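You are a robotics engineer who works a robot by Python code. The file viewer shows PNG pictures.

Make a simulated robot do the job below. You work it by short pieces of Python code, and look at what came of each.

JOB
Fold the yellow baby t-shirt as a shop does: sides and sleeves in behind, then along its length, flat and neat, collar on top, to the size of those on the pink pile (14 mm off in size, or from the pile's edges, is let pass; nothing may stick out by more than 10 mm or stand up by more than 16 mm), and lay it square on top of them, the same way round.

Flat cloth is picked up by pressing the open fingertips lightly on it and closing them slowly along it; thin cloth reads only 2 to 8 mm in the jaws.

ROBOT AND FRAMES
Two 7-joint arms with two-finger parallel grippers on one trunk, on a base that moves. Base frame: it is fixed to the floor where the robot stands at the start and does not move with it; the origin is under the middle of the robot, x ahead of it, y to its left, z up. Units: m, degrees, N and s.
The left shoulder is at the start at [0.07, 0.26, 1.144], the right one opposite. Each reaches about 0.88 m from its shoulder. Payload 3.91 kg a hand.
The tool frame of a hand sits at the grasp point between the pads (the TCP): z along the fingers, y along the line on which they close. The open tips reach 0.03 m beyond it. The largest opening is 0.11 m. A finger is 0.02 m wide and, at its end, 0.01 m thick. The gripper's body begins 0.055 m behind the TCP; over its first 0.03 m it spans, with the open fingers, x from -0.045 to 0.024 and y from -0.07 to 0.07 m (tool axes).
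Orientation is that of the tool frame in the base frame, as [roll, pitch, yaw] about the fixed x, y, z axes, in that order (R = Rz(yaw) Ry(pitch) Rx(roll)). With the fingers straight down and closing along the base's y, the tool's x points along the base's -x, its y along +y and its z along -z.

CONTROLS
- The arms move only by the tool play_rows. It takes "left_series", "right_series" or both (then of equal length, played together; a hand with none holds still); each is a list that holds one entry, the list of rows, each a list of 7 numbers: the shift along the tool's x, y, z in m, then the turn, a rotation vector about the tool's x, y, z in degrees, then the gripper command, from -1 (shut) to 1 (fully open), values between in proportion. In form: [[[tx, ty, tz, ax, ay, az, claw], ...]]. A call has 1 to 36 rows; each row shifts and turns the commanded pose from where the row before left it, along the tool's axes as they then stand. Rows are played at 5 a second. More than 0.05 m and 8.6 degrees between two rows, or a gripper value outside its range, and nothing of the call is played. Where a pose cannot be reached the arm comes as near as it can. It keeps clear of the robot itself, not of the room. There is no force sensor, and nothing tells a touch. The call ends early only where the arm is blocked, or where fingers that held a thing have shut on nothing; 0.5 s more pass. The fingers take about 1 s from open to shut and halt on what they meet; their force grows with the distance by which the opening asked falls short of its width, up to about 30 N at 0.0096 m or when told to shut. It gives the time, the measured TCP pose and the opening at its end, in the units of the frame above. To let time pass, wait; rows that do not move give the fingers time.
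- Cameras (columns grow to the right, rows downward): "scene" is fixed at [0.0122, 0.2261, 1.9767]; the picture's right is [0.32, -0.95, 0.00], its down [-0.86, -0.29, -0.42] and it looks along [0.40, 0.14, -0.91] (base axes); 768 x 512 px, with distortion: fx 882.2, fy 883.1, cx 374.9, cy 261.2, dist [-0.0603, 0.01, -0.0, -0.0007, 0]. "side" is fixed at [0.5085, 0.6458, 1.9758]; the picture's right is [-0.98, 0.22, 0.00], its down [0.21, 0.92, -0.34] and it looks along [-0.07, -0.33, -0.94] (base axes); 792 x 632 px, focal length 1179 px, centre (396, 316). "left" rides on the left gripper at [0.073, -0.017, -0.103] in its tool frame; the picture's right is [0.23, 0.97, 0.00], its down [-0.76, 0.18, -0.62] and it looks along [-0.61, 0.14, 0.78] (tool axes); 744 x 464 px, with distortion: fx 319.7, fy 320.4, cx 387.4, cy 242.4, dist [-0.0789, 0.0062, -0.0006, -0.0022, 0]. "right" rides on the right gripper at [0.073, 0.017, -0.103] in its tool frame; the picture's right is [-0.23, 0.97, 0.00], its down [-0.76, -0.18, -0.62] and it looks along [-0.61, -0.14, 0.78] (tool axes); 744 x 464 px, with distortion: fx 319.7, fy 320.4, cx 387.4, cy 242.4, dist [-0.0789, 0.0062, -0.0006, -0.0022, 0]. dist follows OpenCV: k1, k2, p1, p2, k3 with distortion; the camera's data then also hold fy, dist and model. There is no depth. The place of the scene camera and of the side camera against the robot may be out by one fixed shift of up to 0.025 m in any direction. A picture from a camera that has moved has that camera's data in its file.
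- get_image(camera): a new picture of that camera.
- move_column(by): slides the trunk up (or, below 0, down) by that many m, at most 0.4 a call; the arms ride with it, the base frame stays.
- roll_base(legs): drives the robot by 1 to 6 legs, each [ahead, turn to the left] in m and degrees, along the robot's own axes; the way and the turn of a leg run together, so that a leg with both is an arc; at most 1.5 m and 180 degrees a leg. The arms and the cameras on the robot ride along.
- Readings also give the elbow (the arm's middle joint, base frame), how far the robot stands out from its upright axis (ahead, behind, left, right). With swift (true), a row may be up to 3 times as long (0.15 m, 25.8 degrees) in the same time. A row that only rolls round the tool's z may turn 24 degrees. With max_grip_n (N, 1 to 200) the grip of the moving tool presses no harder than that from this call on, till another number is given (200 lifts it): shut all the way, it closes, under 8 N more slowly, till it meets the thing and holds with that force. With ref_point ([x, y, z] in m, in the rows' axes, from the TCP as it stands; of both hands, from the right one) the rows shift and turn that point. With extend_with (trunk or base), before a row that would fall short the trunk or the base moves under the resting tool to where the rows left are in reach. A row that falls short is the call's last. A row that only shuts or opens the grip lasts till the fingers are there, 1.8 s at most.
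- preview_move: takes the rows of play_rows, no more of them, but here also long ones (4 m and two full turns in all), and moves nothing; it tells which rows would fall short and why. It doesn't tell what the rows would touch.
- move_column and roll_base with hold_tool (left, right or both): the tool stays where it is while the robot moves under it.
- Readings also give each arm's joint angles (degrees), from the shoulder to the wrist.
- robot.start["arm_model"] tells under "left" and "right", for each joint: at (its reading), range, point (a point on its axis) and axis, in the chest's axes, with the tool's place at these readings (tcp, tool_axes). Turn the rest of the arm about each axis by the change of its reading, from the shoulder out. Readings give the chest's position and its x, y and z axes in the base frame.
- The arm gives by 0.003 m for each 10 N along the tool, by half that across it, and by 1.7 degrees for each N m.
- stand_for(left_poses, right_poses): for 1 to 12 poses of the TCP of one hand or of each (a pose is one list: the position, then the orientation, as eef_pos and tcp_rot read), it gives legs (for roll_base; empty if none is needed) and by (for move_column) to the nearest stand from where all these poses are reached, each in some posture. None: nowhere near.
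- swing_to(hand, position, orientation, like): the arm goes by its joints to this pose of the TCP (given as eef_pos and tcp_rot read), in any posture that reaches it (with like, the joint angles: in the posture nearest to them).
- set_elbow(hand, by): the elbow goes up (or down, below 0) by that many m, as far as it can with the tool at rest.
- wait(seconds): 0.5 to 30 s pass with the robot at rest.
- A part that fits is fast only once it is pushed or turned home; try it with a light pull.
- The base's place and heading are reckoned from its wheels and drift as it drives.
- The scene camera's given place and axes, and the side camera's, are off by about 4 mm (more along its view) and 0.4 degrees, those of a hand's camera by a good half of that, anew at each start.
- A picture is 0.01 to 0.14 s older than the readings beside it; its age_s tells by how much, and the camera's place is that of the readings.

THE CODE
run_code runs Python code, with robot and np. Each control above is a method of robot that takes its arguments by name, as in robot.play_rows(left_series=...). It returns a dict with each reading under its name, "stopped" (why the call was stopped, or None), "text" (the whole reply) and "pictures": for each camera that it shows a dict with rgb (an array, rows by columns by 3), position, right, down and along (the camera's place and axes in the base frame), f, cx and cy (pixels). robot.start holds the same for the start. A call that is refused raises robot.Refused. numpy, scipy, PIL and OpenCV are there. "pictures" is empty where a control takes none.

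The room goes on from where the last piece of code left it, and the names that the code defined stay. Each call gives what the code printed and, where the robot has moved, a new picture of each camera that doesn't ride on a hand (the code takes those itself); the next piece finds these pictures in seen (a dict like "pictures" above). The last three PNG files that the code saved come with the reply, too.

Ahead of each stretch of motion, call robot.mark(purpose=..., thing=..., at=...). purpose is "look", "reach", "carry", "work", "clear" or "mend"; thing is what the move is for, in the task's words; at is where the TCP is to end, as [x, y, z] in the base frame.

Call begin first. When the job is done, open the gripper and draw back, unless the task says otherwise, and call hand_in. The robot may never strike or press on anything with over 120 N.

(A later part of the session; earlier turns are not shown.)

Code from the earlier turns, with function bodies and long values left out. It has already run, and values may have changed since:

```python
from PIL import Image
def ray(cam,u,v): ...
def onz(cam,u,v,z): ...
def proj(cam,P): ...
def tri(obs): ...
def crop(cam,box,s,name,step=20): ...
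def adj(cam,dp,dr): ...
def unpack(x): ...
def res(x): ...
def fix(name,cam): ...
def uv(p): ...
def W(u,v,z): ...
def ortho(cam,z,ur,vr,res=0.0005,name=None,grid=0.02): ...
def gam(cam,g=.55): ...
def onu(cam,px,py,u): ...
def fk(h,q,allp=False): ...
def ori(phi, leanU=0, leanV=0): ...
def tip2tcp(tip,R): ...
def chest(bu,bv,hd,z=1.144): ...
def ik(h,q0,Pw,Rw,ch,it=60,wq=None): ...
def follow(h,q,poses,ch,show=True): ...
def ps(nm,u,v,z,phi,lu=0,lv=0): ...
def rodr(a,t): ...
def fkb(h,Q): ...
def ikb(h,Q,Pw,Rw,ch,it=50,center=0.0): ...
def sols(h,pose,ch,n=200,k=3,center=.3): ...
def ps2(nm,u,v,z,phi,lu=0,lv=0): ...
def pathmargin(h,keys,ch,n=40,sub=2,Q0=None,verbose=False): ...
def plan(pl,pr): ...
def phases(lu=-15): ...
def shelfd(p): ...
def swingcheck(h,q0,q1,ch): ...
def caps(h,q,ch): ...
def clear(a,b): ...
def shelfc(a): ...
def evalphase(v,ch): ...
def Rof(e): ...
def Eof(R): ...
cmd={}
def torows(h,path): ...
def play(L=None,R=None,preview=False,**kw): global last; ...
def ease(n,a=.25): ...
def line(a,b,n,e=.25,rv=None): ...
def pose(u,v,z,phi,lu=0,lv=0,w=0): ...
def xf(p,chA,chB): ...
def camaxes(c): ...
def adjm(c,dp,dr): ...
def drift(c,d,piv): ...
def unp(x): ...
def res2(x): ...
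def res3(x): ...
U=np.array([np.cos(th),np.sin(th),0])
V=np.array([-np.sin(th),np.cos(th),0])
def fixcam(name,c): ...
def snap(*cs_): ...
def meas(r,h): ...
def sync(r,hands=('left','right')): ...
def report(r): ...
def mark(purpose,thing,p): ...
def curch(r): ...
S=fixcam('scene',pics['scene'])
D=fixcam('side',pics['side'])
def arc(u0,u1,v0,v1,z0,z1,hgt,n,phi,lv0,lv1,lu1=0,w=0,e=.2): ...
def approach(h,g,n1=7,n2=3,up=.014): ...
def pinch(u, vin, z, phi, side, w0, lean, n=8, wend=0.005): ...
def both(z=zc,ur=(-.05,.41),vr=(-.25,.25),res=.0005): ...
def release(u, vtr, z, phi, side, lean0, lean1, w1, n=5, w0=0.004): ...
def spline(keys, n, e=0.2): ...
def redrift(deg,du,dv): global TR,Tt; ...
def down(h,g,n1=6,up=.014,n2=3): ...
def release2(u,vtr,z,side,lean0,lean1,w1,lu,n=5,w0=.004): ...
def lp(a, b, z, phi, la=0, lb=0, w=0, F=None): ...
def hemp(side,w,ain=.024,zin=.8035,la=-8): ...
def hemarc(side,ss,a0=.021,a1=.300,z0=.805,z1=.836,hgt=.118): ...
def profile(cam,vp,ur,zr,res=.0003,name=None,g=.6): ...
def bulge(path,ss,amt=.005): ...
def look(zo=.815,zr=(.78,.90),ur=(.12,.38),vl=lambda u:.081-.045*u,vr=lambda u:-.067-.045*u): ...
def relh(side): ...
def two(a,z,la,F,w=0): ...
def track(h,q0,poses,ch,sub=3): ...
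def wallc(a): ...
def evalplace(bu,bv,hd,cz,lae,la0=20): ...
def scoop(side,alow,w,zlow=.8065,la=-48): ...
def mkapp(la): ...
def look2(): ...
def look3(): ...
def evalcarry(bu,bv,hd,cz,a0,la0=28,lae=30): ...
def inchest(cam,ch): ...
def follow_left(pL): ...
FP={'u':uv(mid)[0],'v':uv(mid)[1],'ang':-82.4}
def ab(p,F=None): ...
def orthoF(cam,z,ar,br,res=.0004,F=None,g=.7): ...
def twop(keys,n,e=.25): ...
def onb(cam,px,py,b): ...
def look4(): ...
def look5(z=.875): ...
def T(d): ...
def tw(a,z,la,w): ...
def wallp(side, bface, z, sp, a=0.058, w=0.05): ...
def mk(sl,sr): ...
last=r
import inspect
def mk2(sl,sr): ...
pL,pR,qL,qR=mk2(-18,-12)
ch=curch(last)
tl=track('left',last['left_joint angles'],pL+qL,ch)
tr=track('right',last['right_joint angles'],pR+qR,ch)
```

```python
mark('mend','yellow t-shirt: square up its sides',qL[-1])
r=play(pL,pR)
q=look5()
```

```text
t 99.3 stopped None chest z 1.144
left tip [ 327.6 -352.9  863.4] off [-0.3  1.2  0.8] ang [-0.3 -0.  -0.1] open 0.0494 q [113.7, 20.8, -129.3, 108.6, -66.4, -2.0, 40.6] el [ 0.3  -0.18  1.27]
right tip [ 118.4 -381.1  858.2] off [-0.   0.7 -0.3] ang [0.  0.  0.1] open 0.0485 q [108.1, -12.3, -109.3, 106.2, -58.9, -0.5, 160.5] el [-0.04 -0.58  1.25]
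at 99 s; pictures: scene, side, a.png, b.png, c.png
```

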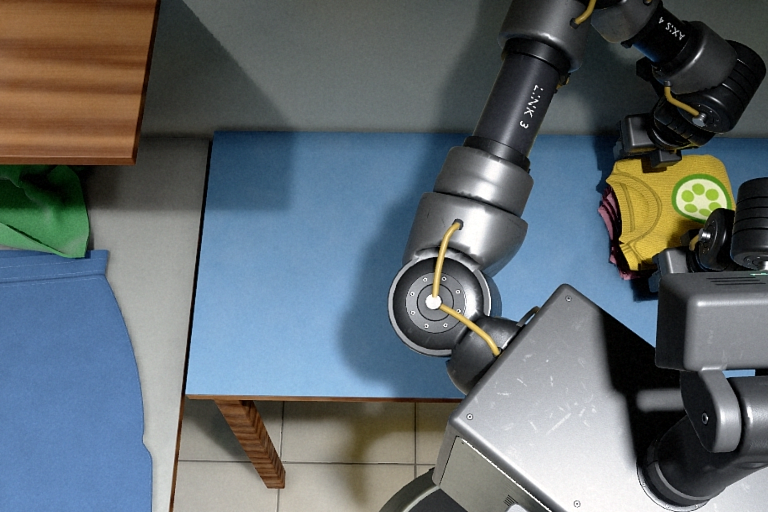

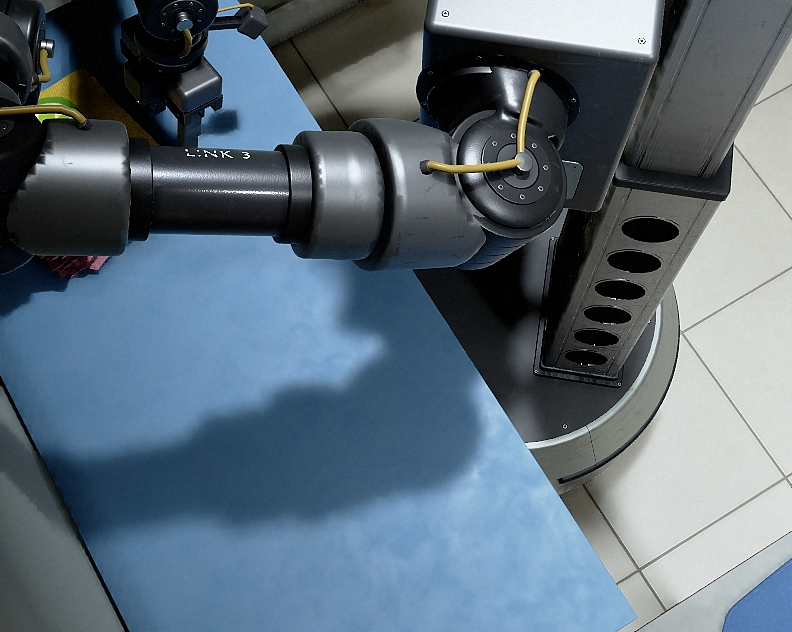

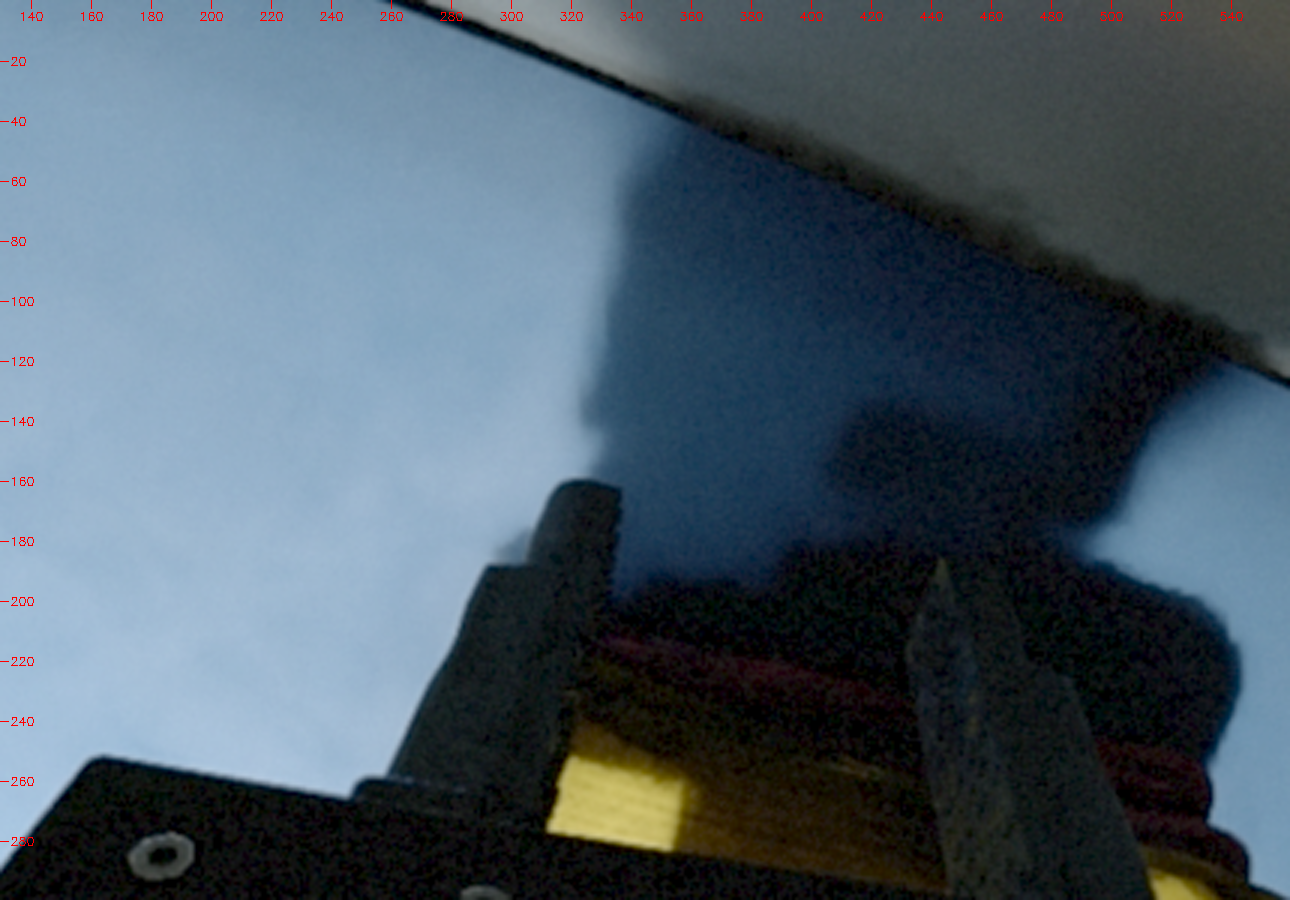

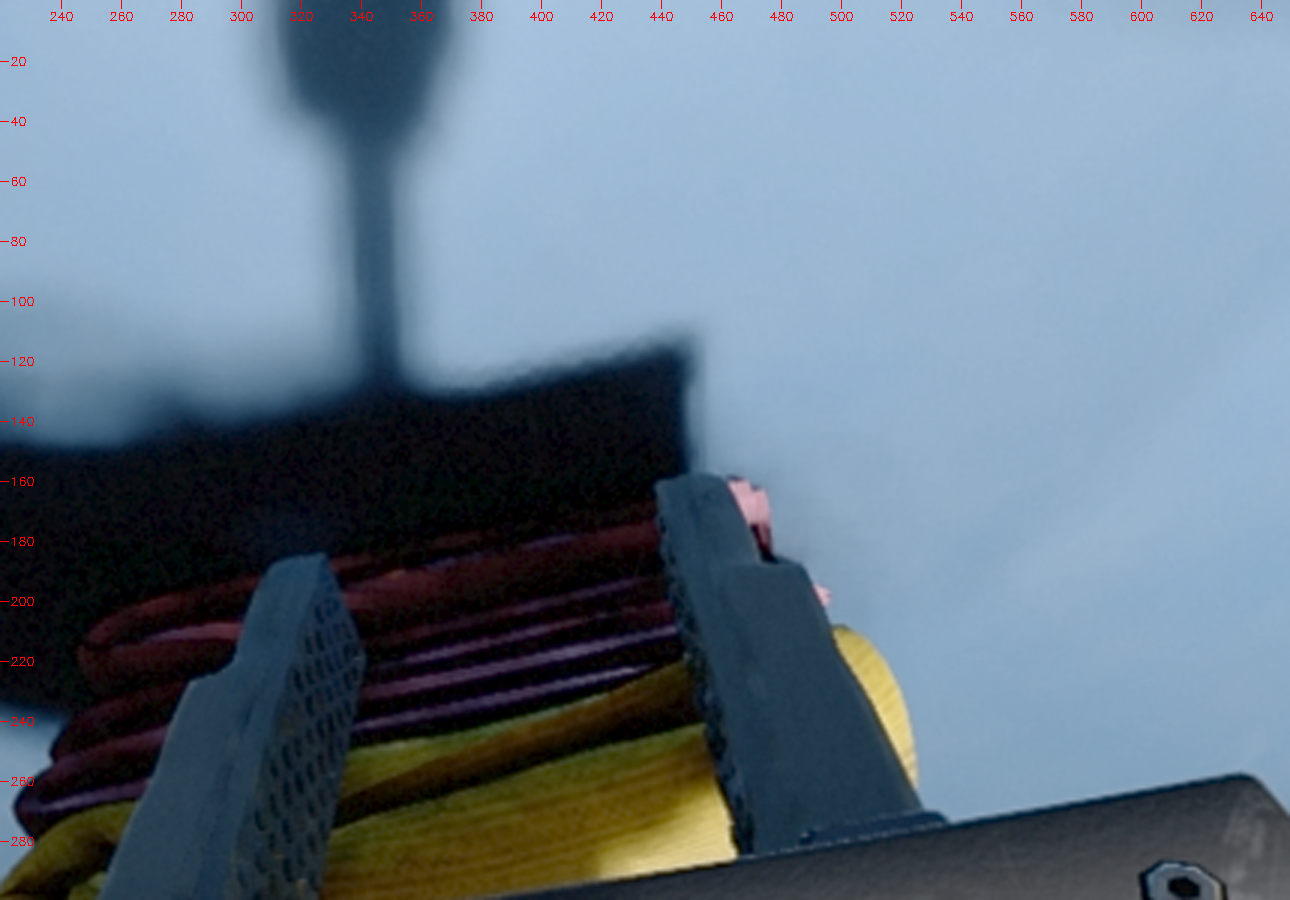

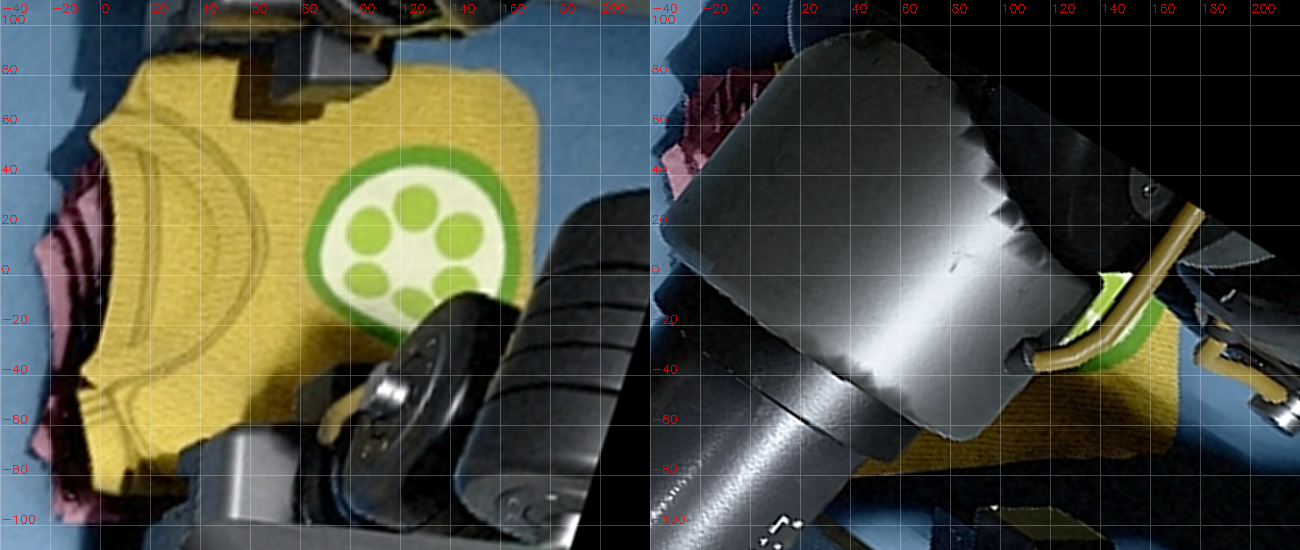

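```python
r=play(qL,qR)
q=look5()
```

```text
t 101.2 stopped None chest z 1.1441
left tip [ 309.2 -354.9  863.8] off [3.6 2.2 1.1] ang [-0.1 -1.  -0.6] open 0.0494 q [113.6, 19.0, -128.3, 111.6, -67.8, -3.2, 44.7] el [ 0.29 -0.19  1.27]
right tip [ 144.2 -376.7  860. ] off [-3.6  1.   1.6] ang [0.2 0.7 0.9] open 0.0486 q [107.7, -14.3, -109.5, 98.9, -58.8, 3.2, 155.4] el [-0.03 -0.57  1.24]
at 102 s; pictures: scene, side, a.png, b.png, c.png
```

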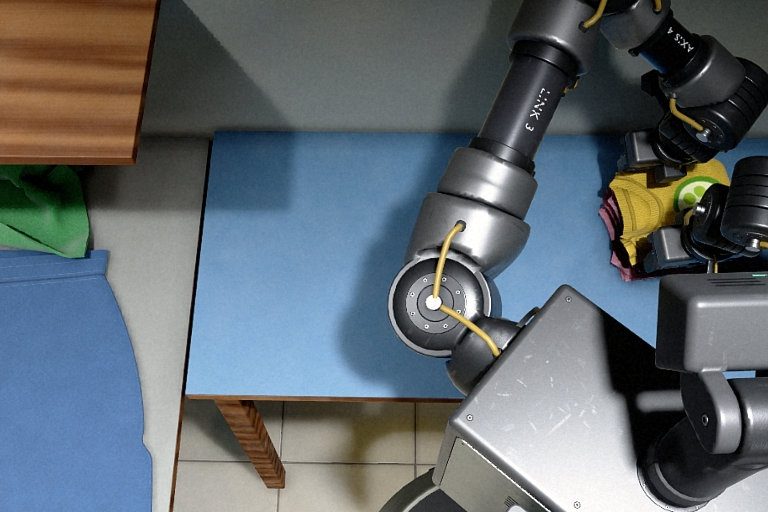

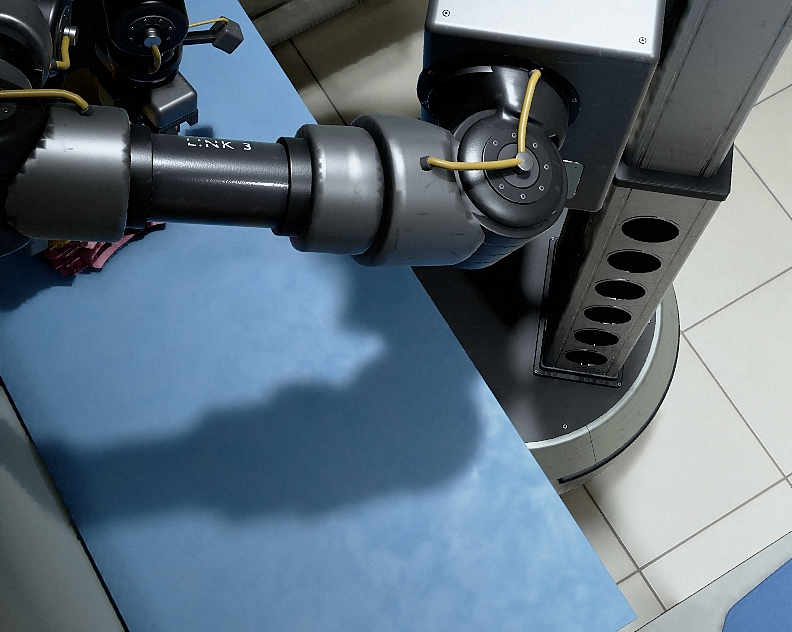

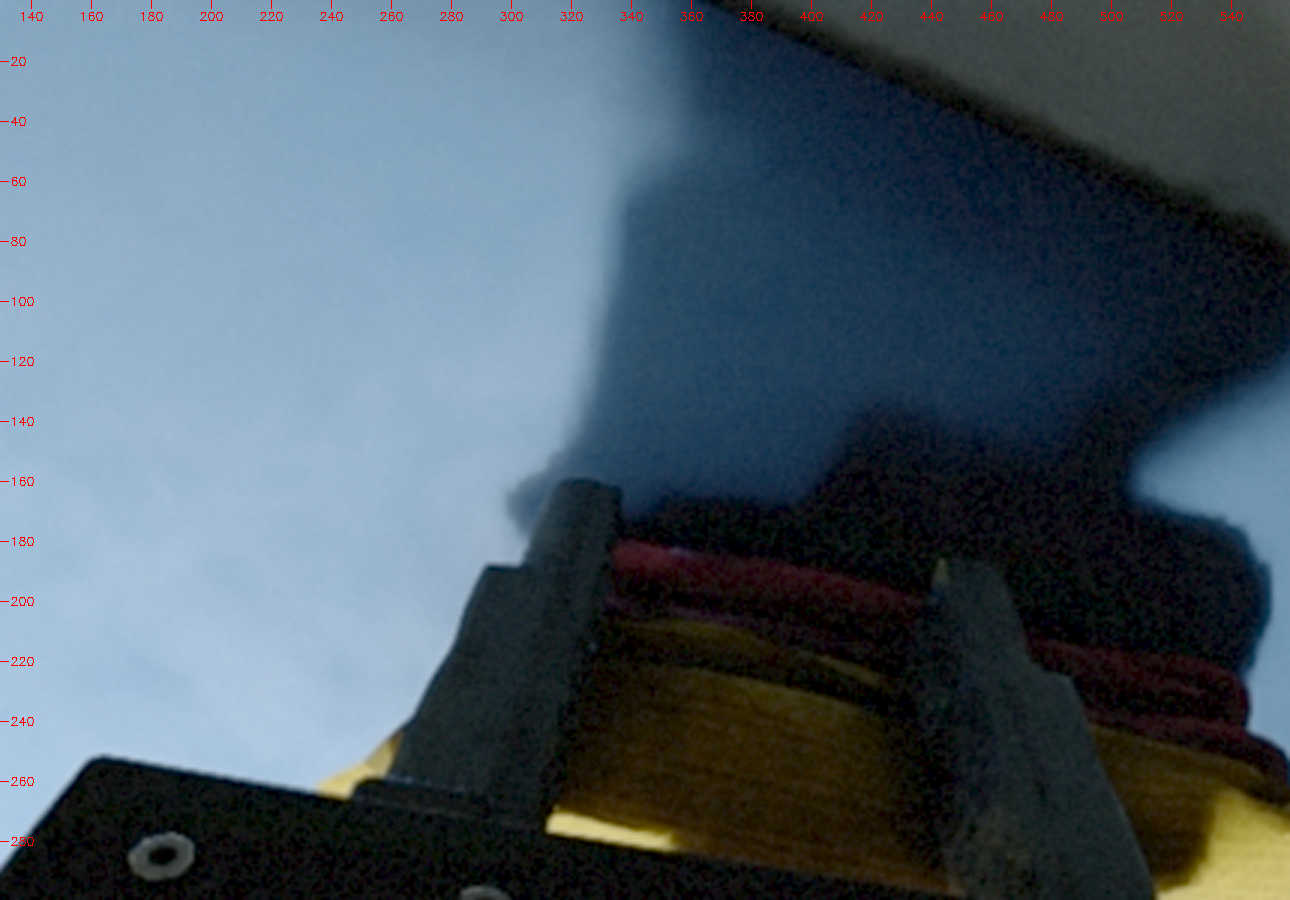

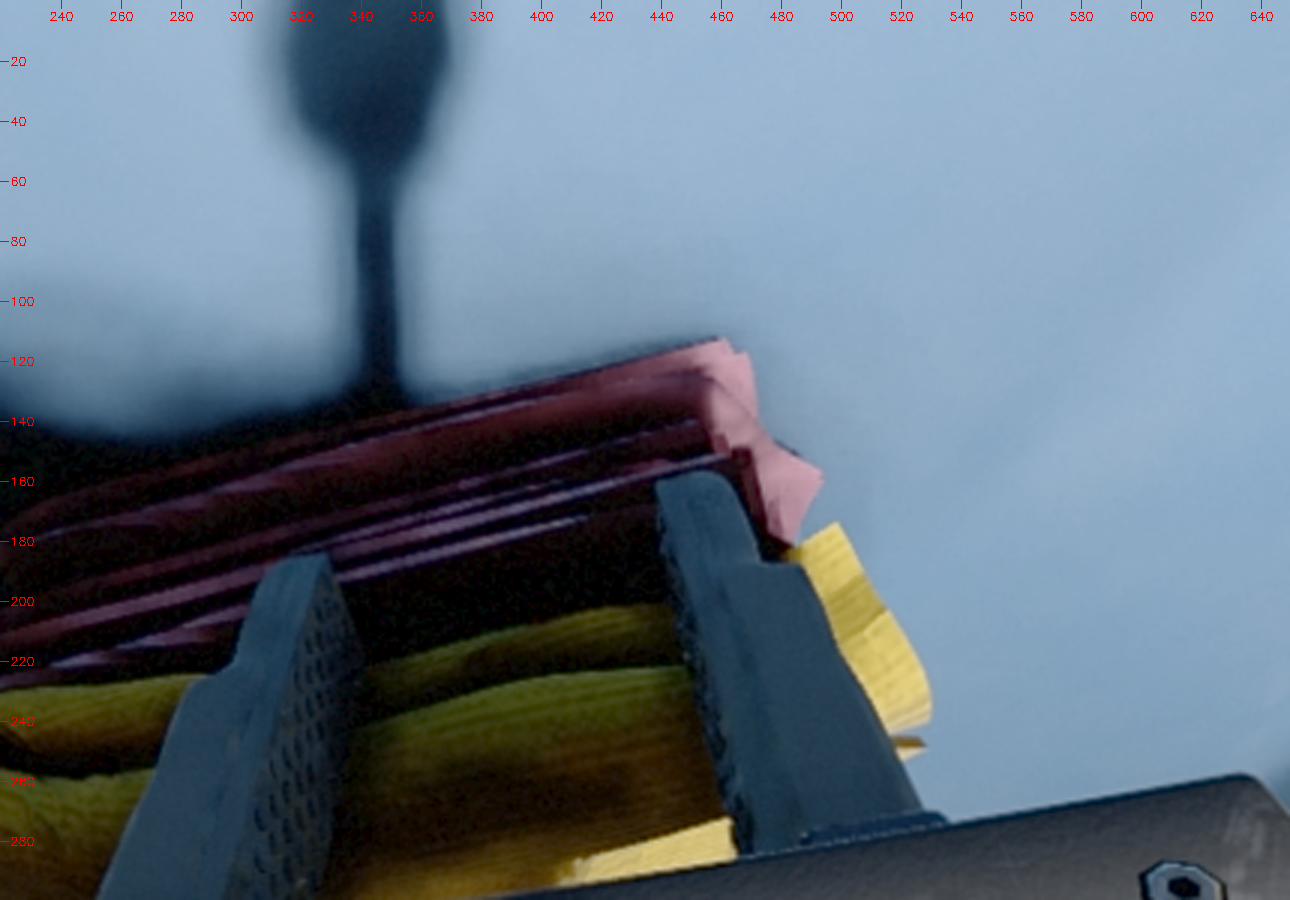

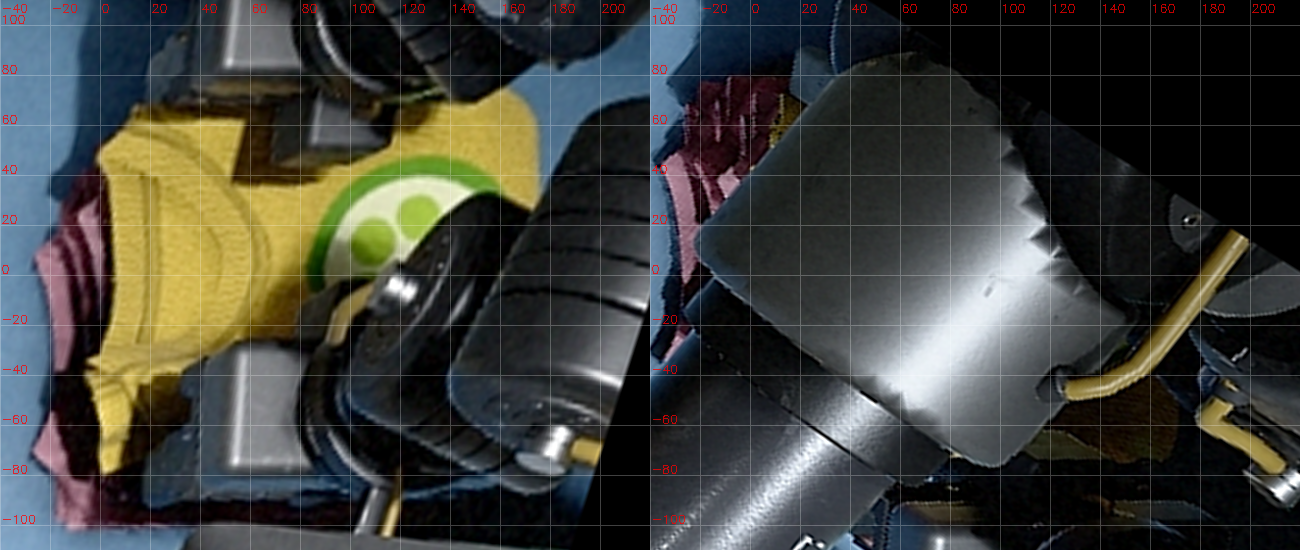

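```python
q0=q
oL=line(cmd['left'],wallp(1,.096,.8595,-18),5);oR=line(cmd['right'],wallp(-1,-.090,.8605,-12),5)
r=play(oL,oR)
q=look5()
```

```text
t 103.0 stopped None chest z 1.1441
left tip [ 326.3 -353.8  862.8] off [0.4 0.6 0.2] ang [-0.3 -0.   0. ] open 0.0494 q [113.3, 20.8, -128.7, 108.6, -66.9, -2.0, 40.7] el [ 0.3  -0.18  1.27]
right tip [ 122.8 -381.   859.1] off [0.4 0.3 0.6] ang [-0.  -0.   0.1] open 0.0485 q [108.4, -12.6, -109.6, 105.3, -58.5, 0.0, 160.0] el [-0.03 -0.58  1.25]
at 103 s; pictures: scene, side, a.png, b.png, c.png
```

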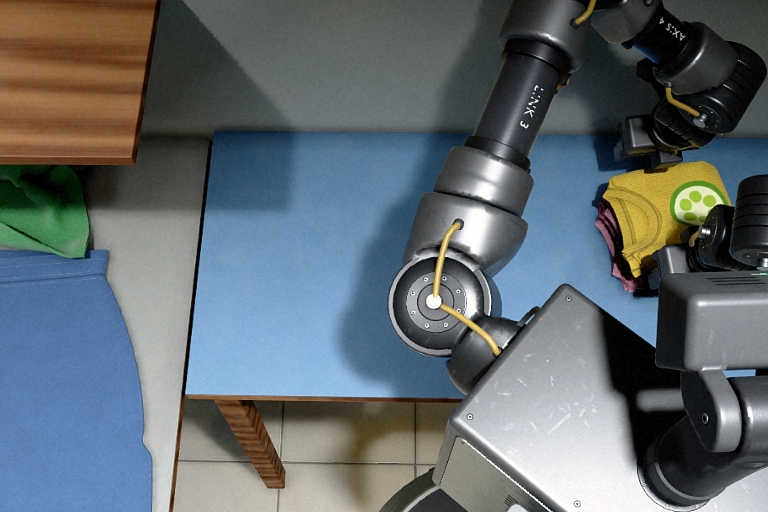

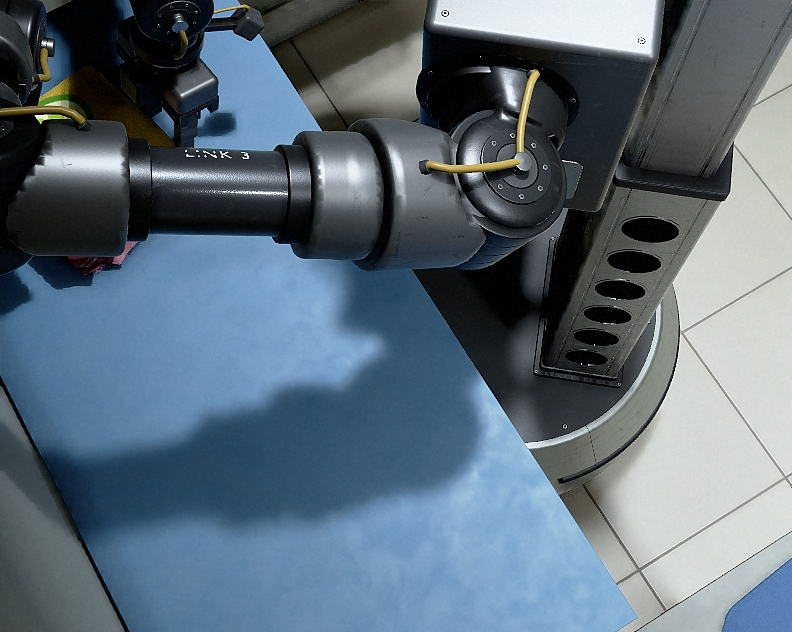

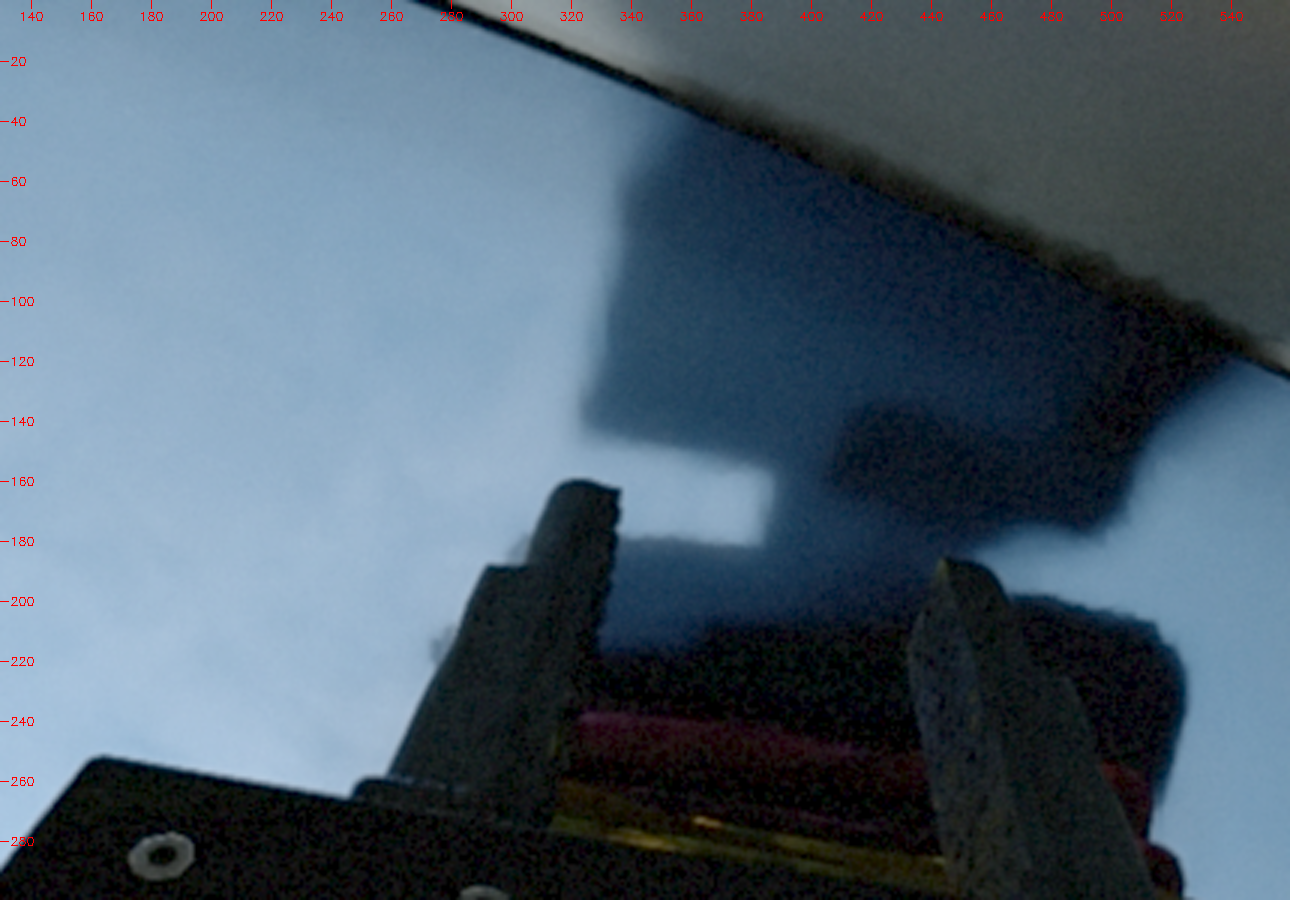

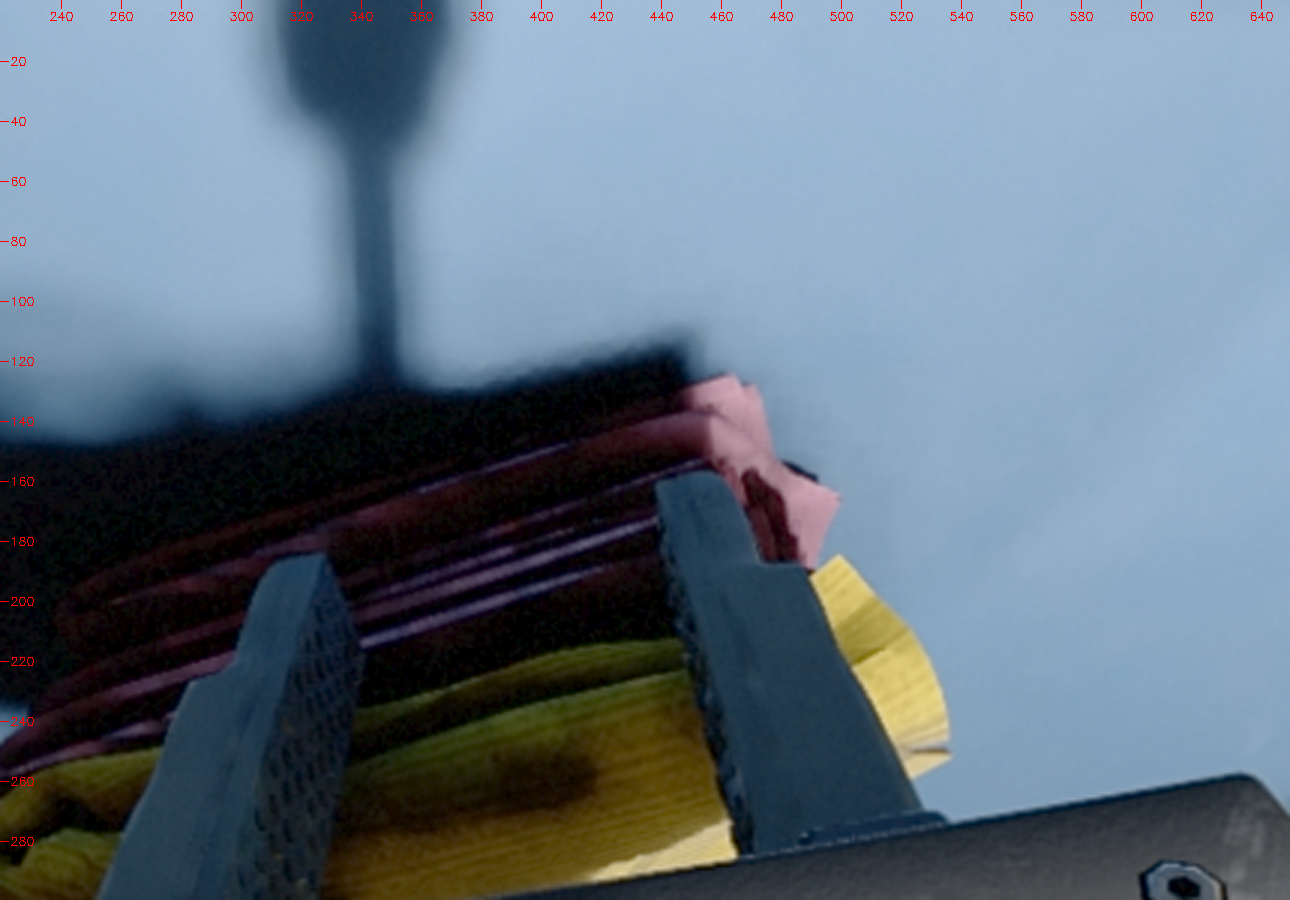

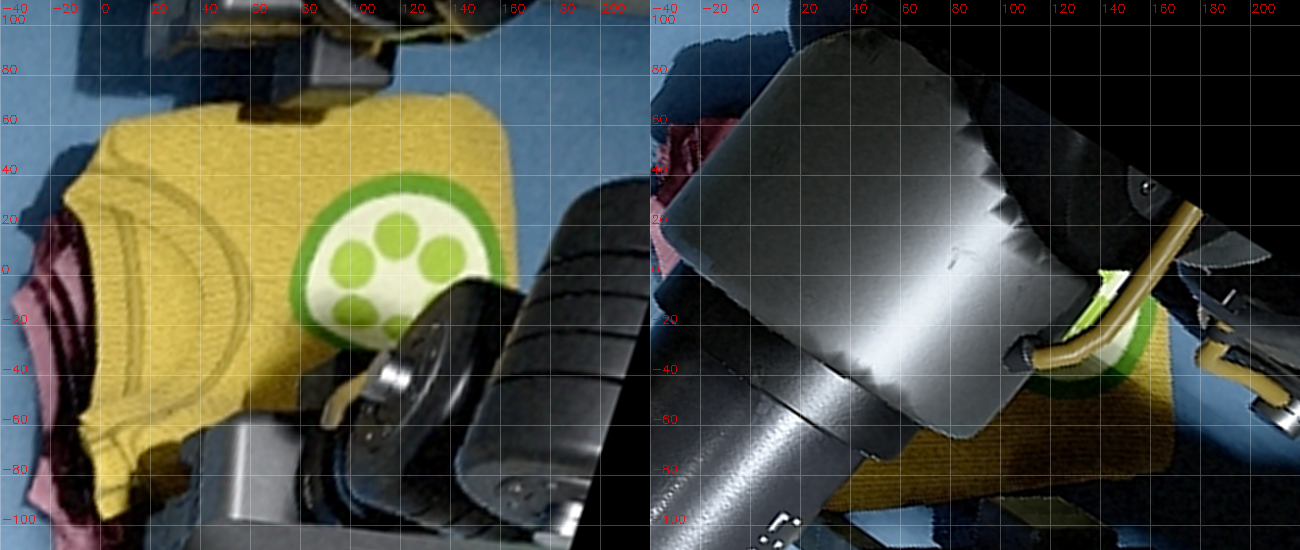

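```python
FP0=dict(FP)
def up(p,dz,db=0,da=0):
    t=np.radians(FP['ang']);A=np.cos(t)*U+np.sin(t)*V;B=-np.sin(t)*U+np.cos(t)*V
    return (p[0]+np.array([0,0,dz])+db*B+da*A,p[1],p[2])
vL=lp(.075,.058,.950,90,0,-10,.05,FP);vR=lp(.080,-.070,.950,-90,0,-2,.05,FP)
L=line(cmd['left'],up(cmd['left'],.006),2,0)+spline([up(cmd['left'],.006),up(cmd['left'],.045,-.004),vL],9)
R=line(cmd['right'],up(cmd['right'],.006),2,0)+spline([up(cmd['right'],.006),up(cmd['right'],.02,-.005),up(cmd['right'],.05,-.004),vR],9)
r=play(L,R,preview=True)
ch=curch(last)
tl=track('left',last['left_joint angles'],L,ch);tr=track('right',last['right_joint angles'],R,ch)
cl=[(round(clear(caps('left',a,ch),caps('right',b,ch)),3),round(wallc(caps('left',a,ch)),3),round(ma),round(mb)) for (a,ma),(b,mb) in zip(tl,tr)];print(cl)
if 'every row' in r['text'] and min(c[0] for c in cl)>.015 and min(c[1] for c in cl)>.005:
    mark('look','yellow t-shirt on the pink pile',vR)
    r=play(L,R);q=look5()
```

```text
left hand would fall short: row 10 (row 10: the arm would meet the other arm; short by 0.004 m and 1.0 degrees; another posture of the arm reaches the last pose; with extend_with the robot looks for a place from which the rows are in reach)
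[(np.float64(0.081), np.float64(0.014), 17, 11), (np.float64(0.081), np.float64(0.014), 17, 11), (np.float64(0.083), np.float64(0.014), 17, 12), (np.float64(0.085), np.float64(0.015), 17, 12), (np.float64(0.081), np.float64(0.018), 17, 11), (np.float64(0.077), np.float64(0.02), 17, 11), (np.float64(0.067), np.float64(0.023), 17, 12), (np.float64(0.05), np.float64(0.027), 17, 12), (np.float64(0.029), np.float64(0.032), 18, 10), (np.float64(0.007), np.float64(0.036), 19, 8), (np.float64(-0.0), np.float64(0.038), 19, 7)]
at 103 s; pictures: scene, side
```

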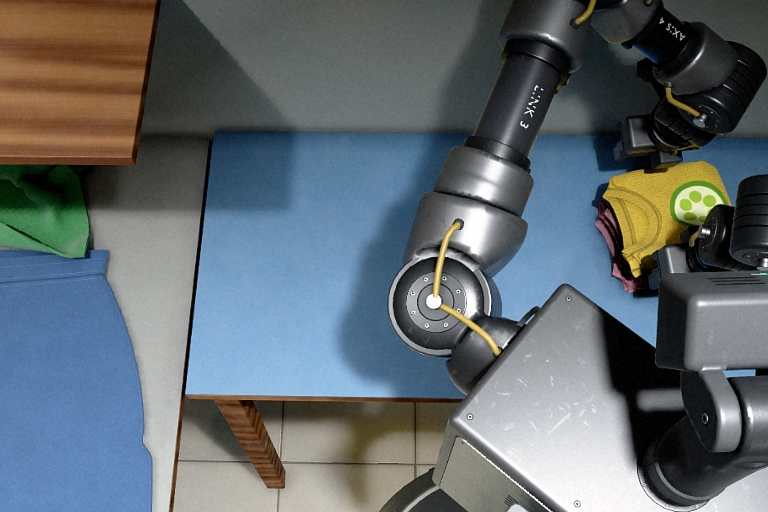

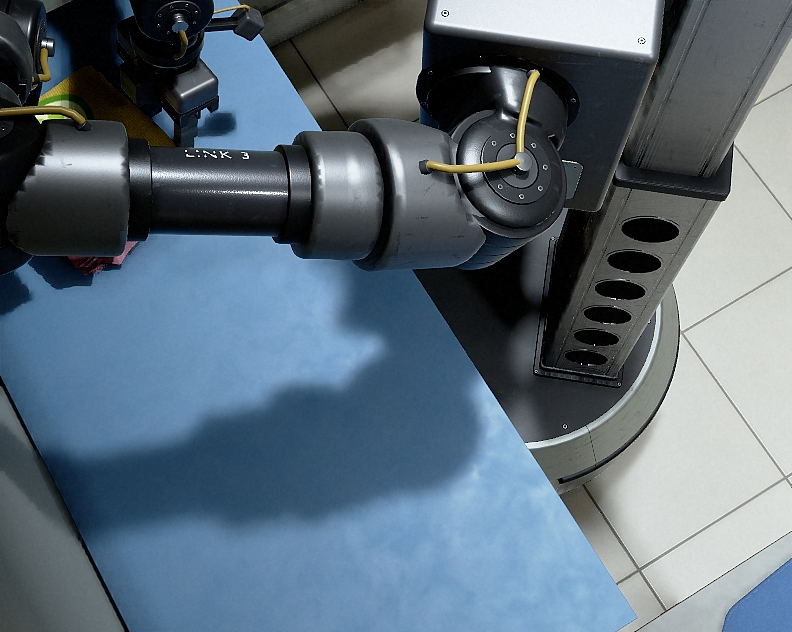

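```python
vL=lp(.080,.055,.950,90,0,-3,.05,FP);vR=lp(.085,-.078,.950,-90,0,-5,.05,FP)
L=line(cmd['left'],up(cmd['left'],.006),2,0)+spline([up(cmd['left'],.006),up(cmd['left'],.045,-.004),vL],9)
R=line(cmd['right'],up(cmd['right'],.006),2,0)+spline([up(cmd['right'],.006),up(cmd['right'],.02,-.005),up(cmd['right'],.05,-.004),vR],9)
r=play(L,R,preview=True)
def chk(L,R):
    ch=curch(last)
    tl=track('left',last['left_joint angles'],L or [cmd['left']]*len(R),ch);tr=track('right',last['right_joint angles'],R or [cmd['right']]*len(L),ch)
    cl=np.array([(clear(caps('left',a,ch),caps('right',b,ch)),wallc(caps('left',a,ch)),ma,mb) for (a,ma),(b,mb) in zip(tl,tr)]);print('min clear/wall/margins',np.round(cl.min(0),3));return cl.min(0)
c=chk(L,R)
if 'every row' in r['text'] and c[0]>.015 and c[1]>.005:
    mark('look','yellow t-shirt on the pink pile',vR)
    r=play(L,R);q=look5()
```

```text
every row is in reach
min clear/wall/margins [ 0.043  0.014 16.716 10.386]
t 106.1 stopped None chest z 1.1444
left tip [ 278.  -381.9  950.7] off [-0.9  0.9  0.7] ang [-0.2 -0.3 -0. ] open 0.0494 q [121.2, 22.6, -120.7, 104.6, -67.7, 20.5, 36.3] el [ 0.28 -0.15  1.32]
right tip [ 147.1 -404.   950.7] off [-0.5  1.2  0.7] ang [ 0.  -0.   0.1] open 0.0485 q [117.9, -12.3, -105.4, 92.7, -64.1, 21.9, 149.8] el [-0.05 -0.57  1.31]
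at 106 s; pictures: scene, side, a.png, b.png, c.png
```

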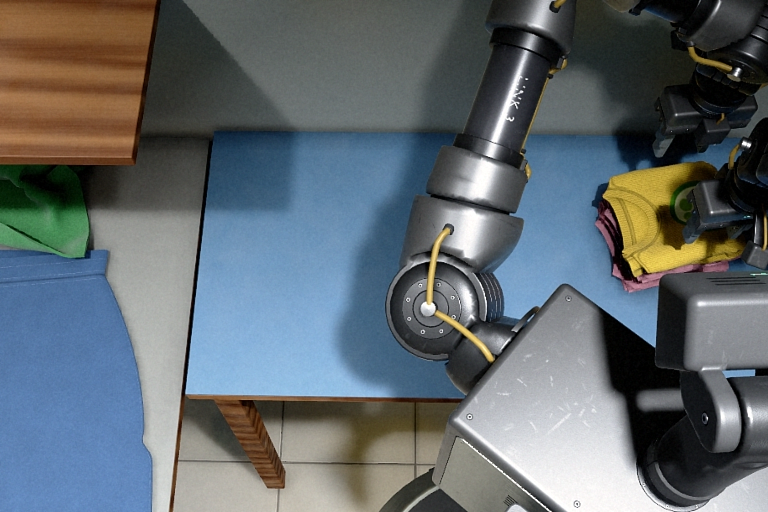

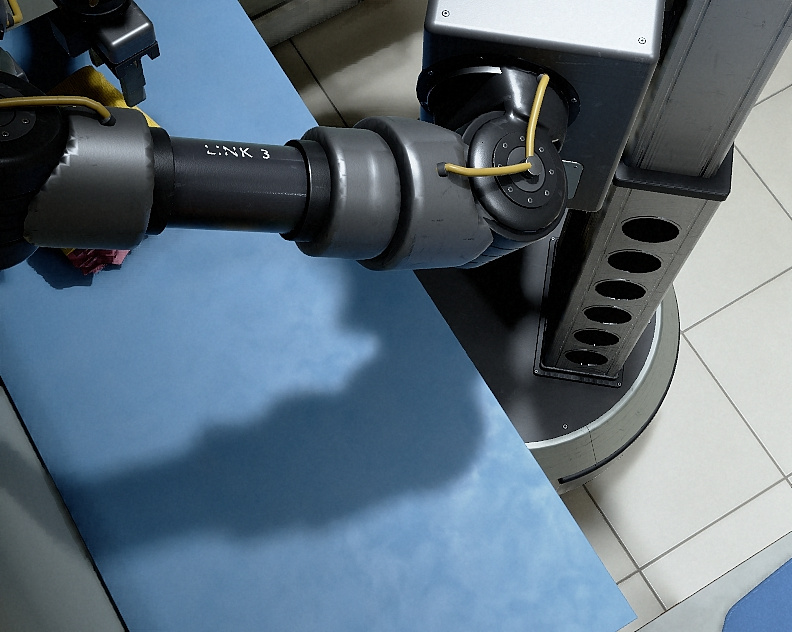

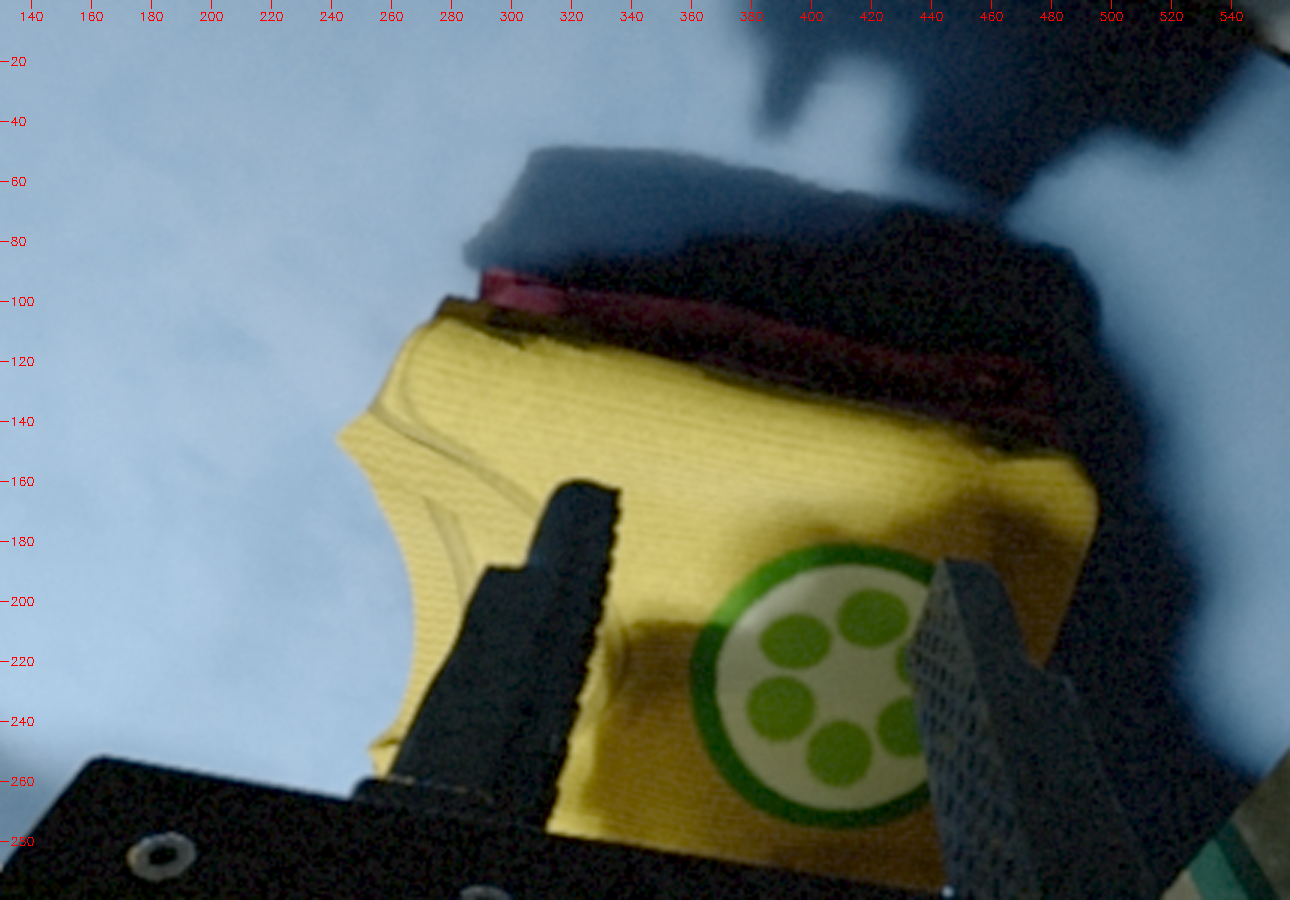

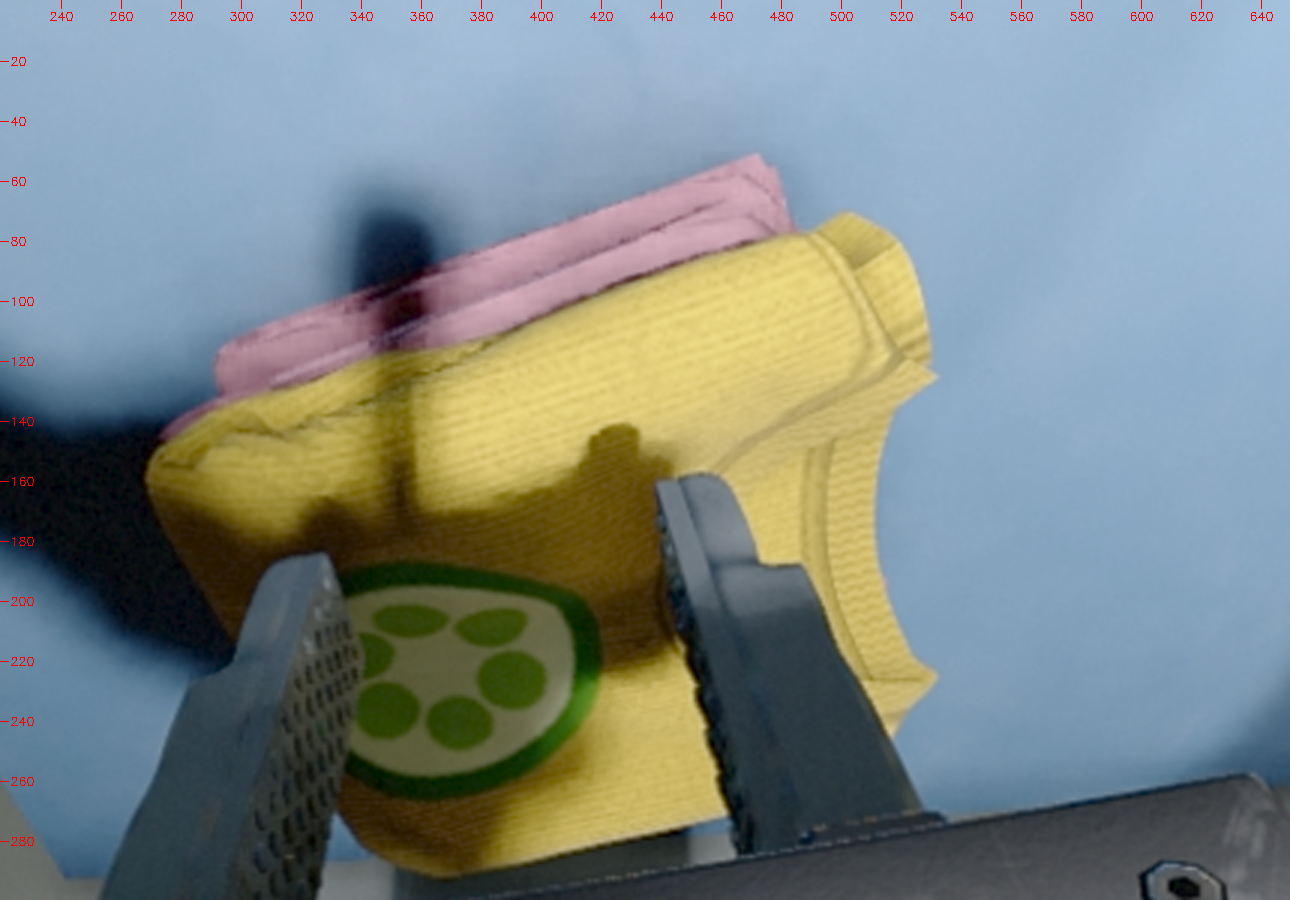

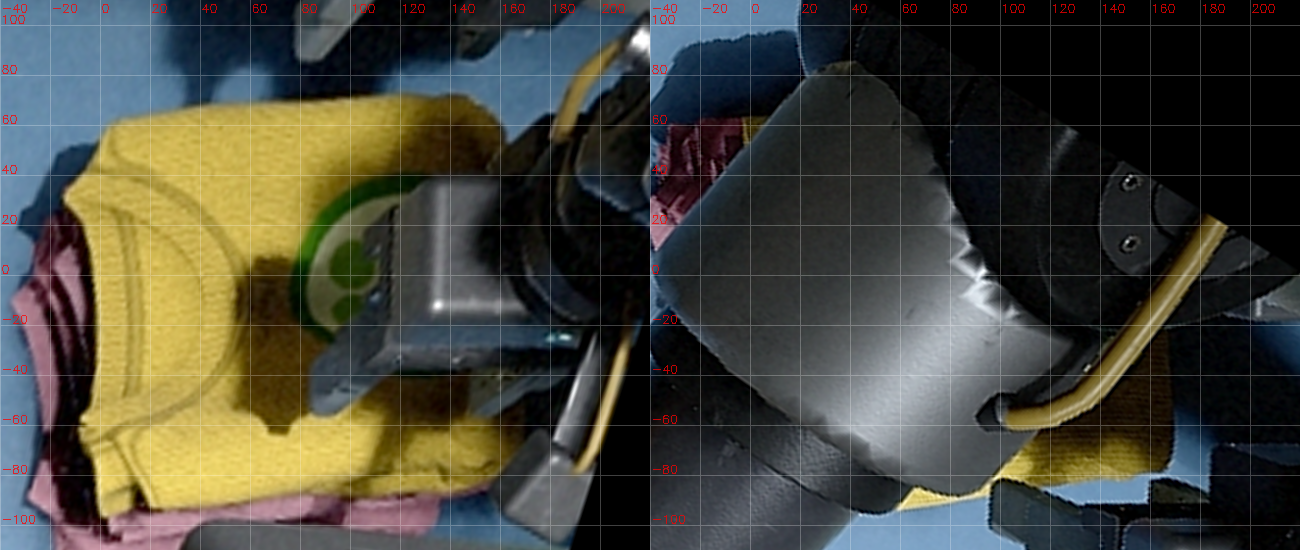

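```python
A_=orthoF(S,.815,(-.04,.22),(-.12,.12),.0004,F=FP0,g=.7);B_=orthoF(q['scene'],.815,(-.04,.22),(-.12,.12),.0004,F=FP0,g=.7)
Image.fromarray(np.hstack([A_,B_])).save('a.png')
A_=orthoF(D,.815,(-.04,.22),(-.12,.12),.0004,F=FP0,g=.6);B_=orthoF(q['side'],.815,(-.04,.22),(-.12,.12),.0004,F=FP0,g=.6)
Image.fromarray(np.hstack([A_,B_])).save('b.png')
A_=orthoF(q['left'],.81,(-.04,.22),(-.12,.12),.0004,F=FP0,g=.45);B_=orthoF(q['right'],.81,(-.04,.22),(-.12,.12),.0004,F=FP0,g=.7)
Image.fromarray(np.hstack([A_,B_])).save('c.png')
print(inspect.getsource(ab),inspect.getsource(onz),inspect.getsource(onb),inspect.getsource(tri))
```

```text
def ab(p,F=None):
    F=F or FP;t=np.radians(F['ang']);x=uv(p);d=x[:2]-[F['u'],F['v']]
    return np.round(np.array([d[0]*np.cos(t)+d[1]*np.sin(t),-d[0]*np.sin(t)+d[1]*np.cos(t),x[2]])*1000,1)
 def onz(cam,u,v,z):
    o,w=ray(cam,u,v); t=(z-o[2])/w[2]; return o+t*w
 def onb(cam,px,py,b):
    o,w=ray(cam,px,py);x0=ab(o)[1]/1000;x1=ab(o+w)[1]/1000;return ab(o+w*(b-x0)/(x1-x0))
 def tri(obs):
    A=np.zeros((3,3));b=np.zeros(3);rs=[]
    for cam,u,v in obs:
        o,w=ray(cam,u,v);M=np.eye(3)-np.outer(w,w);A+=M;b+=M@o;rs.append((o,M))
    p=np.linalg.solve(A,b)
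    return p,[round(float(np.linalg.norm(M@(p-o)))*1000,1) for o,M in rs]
at 106 s; pictures: a.png, b.png, c.png
```

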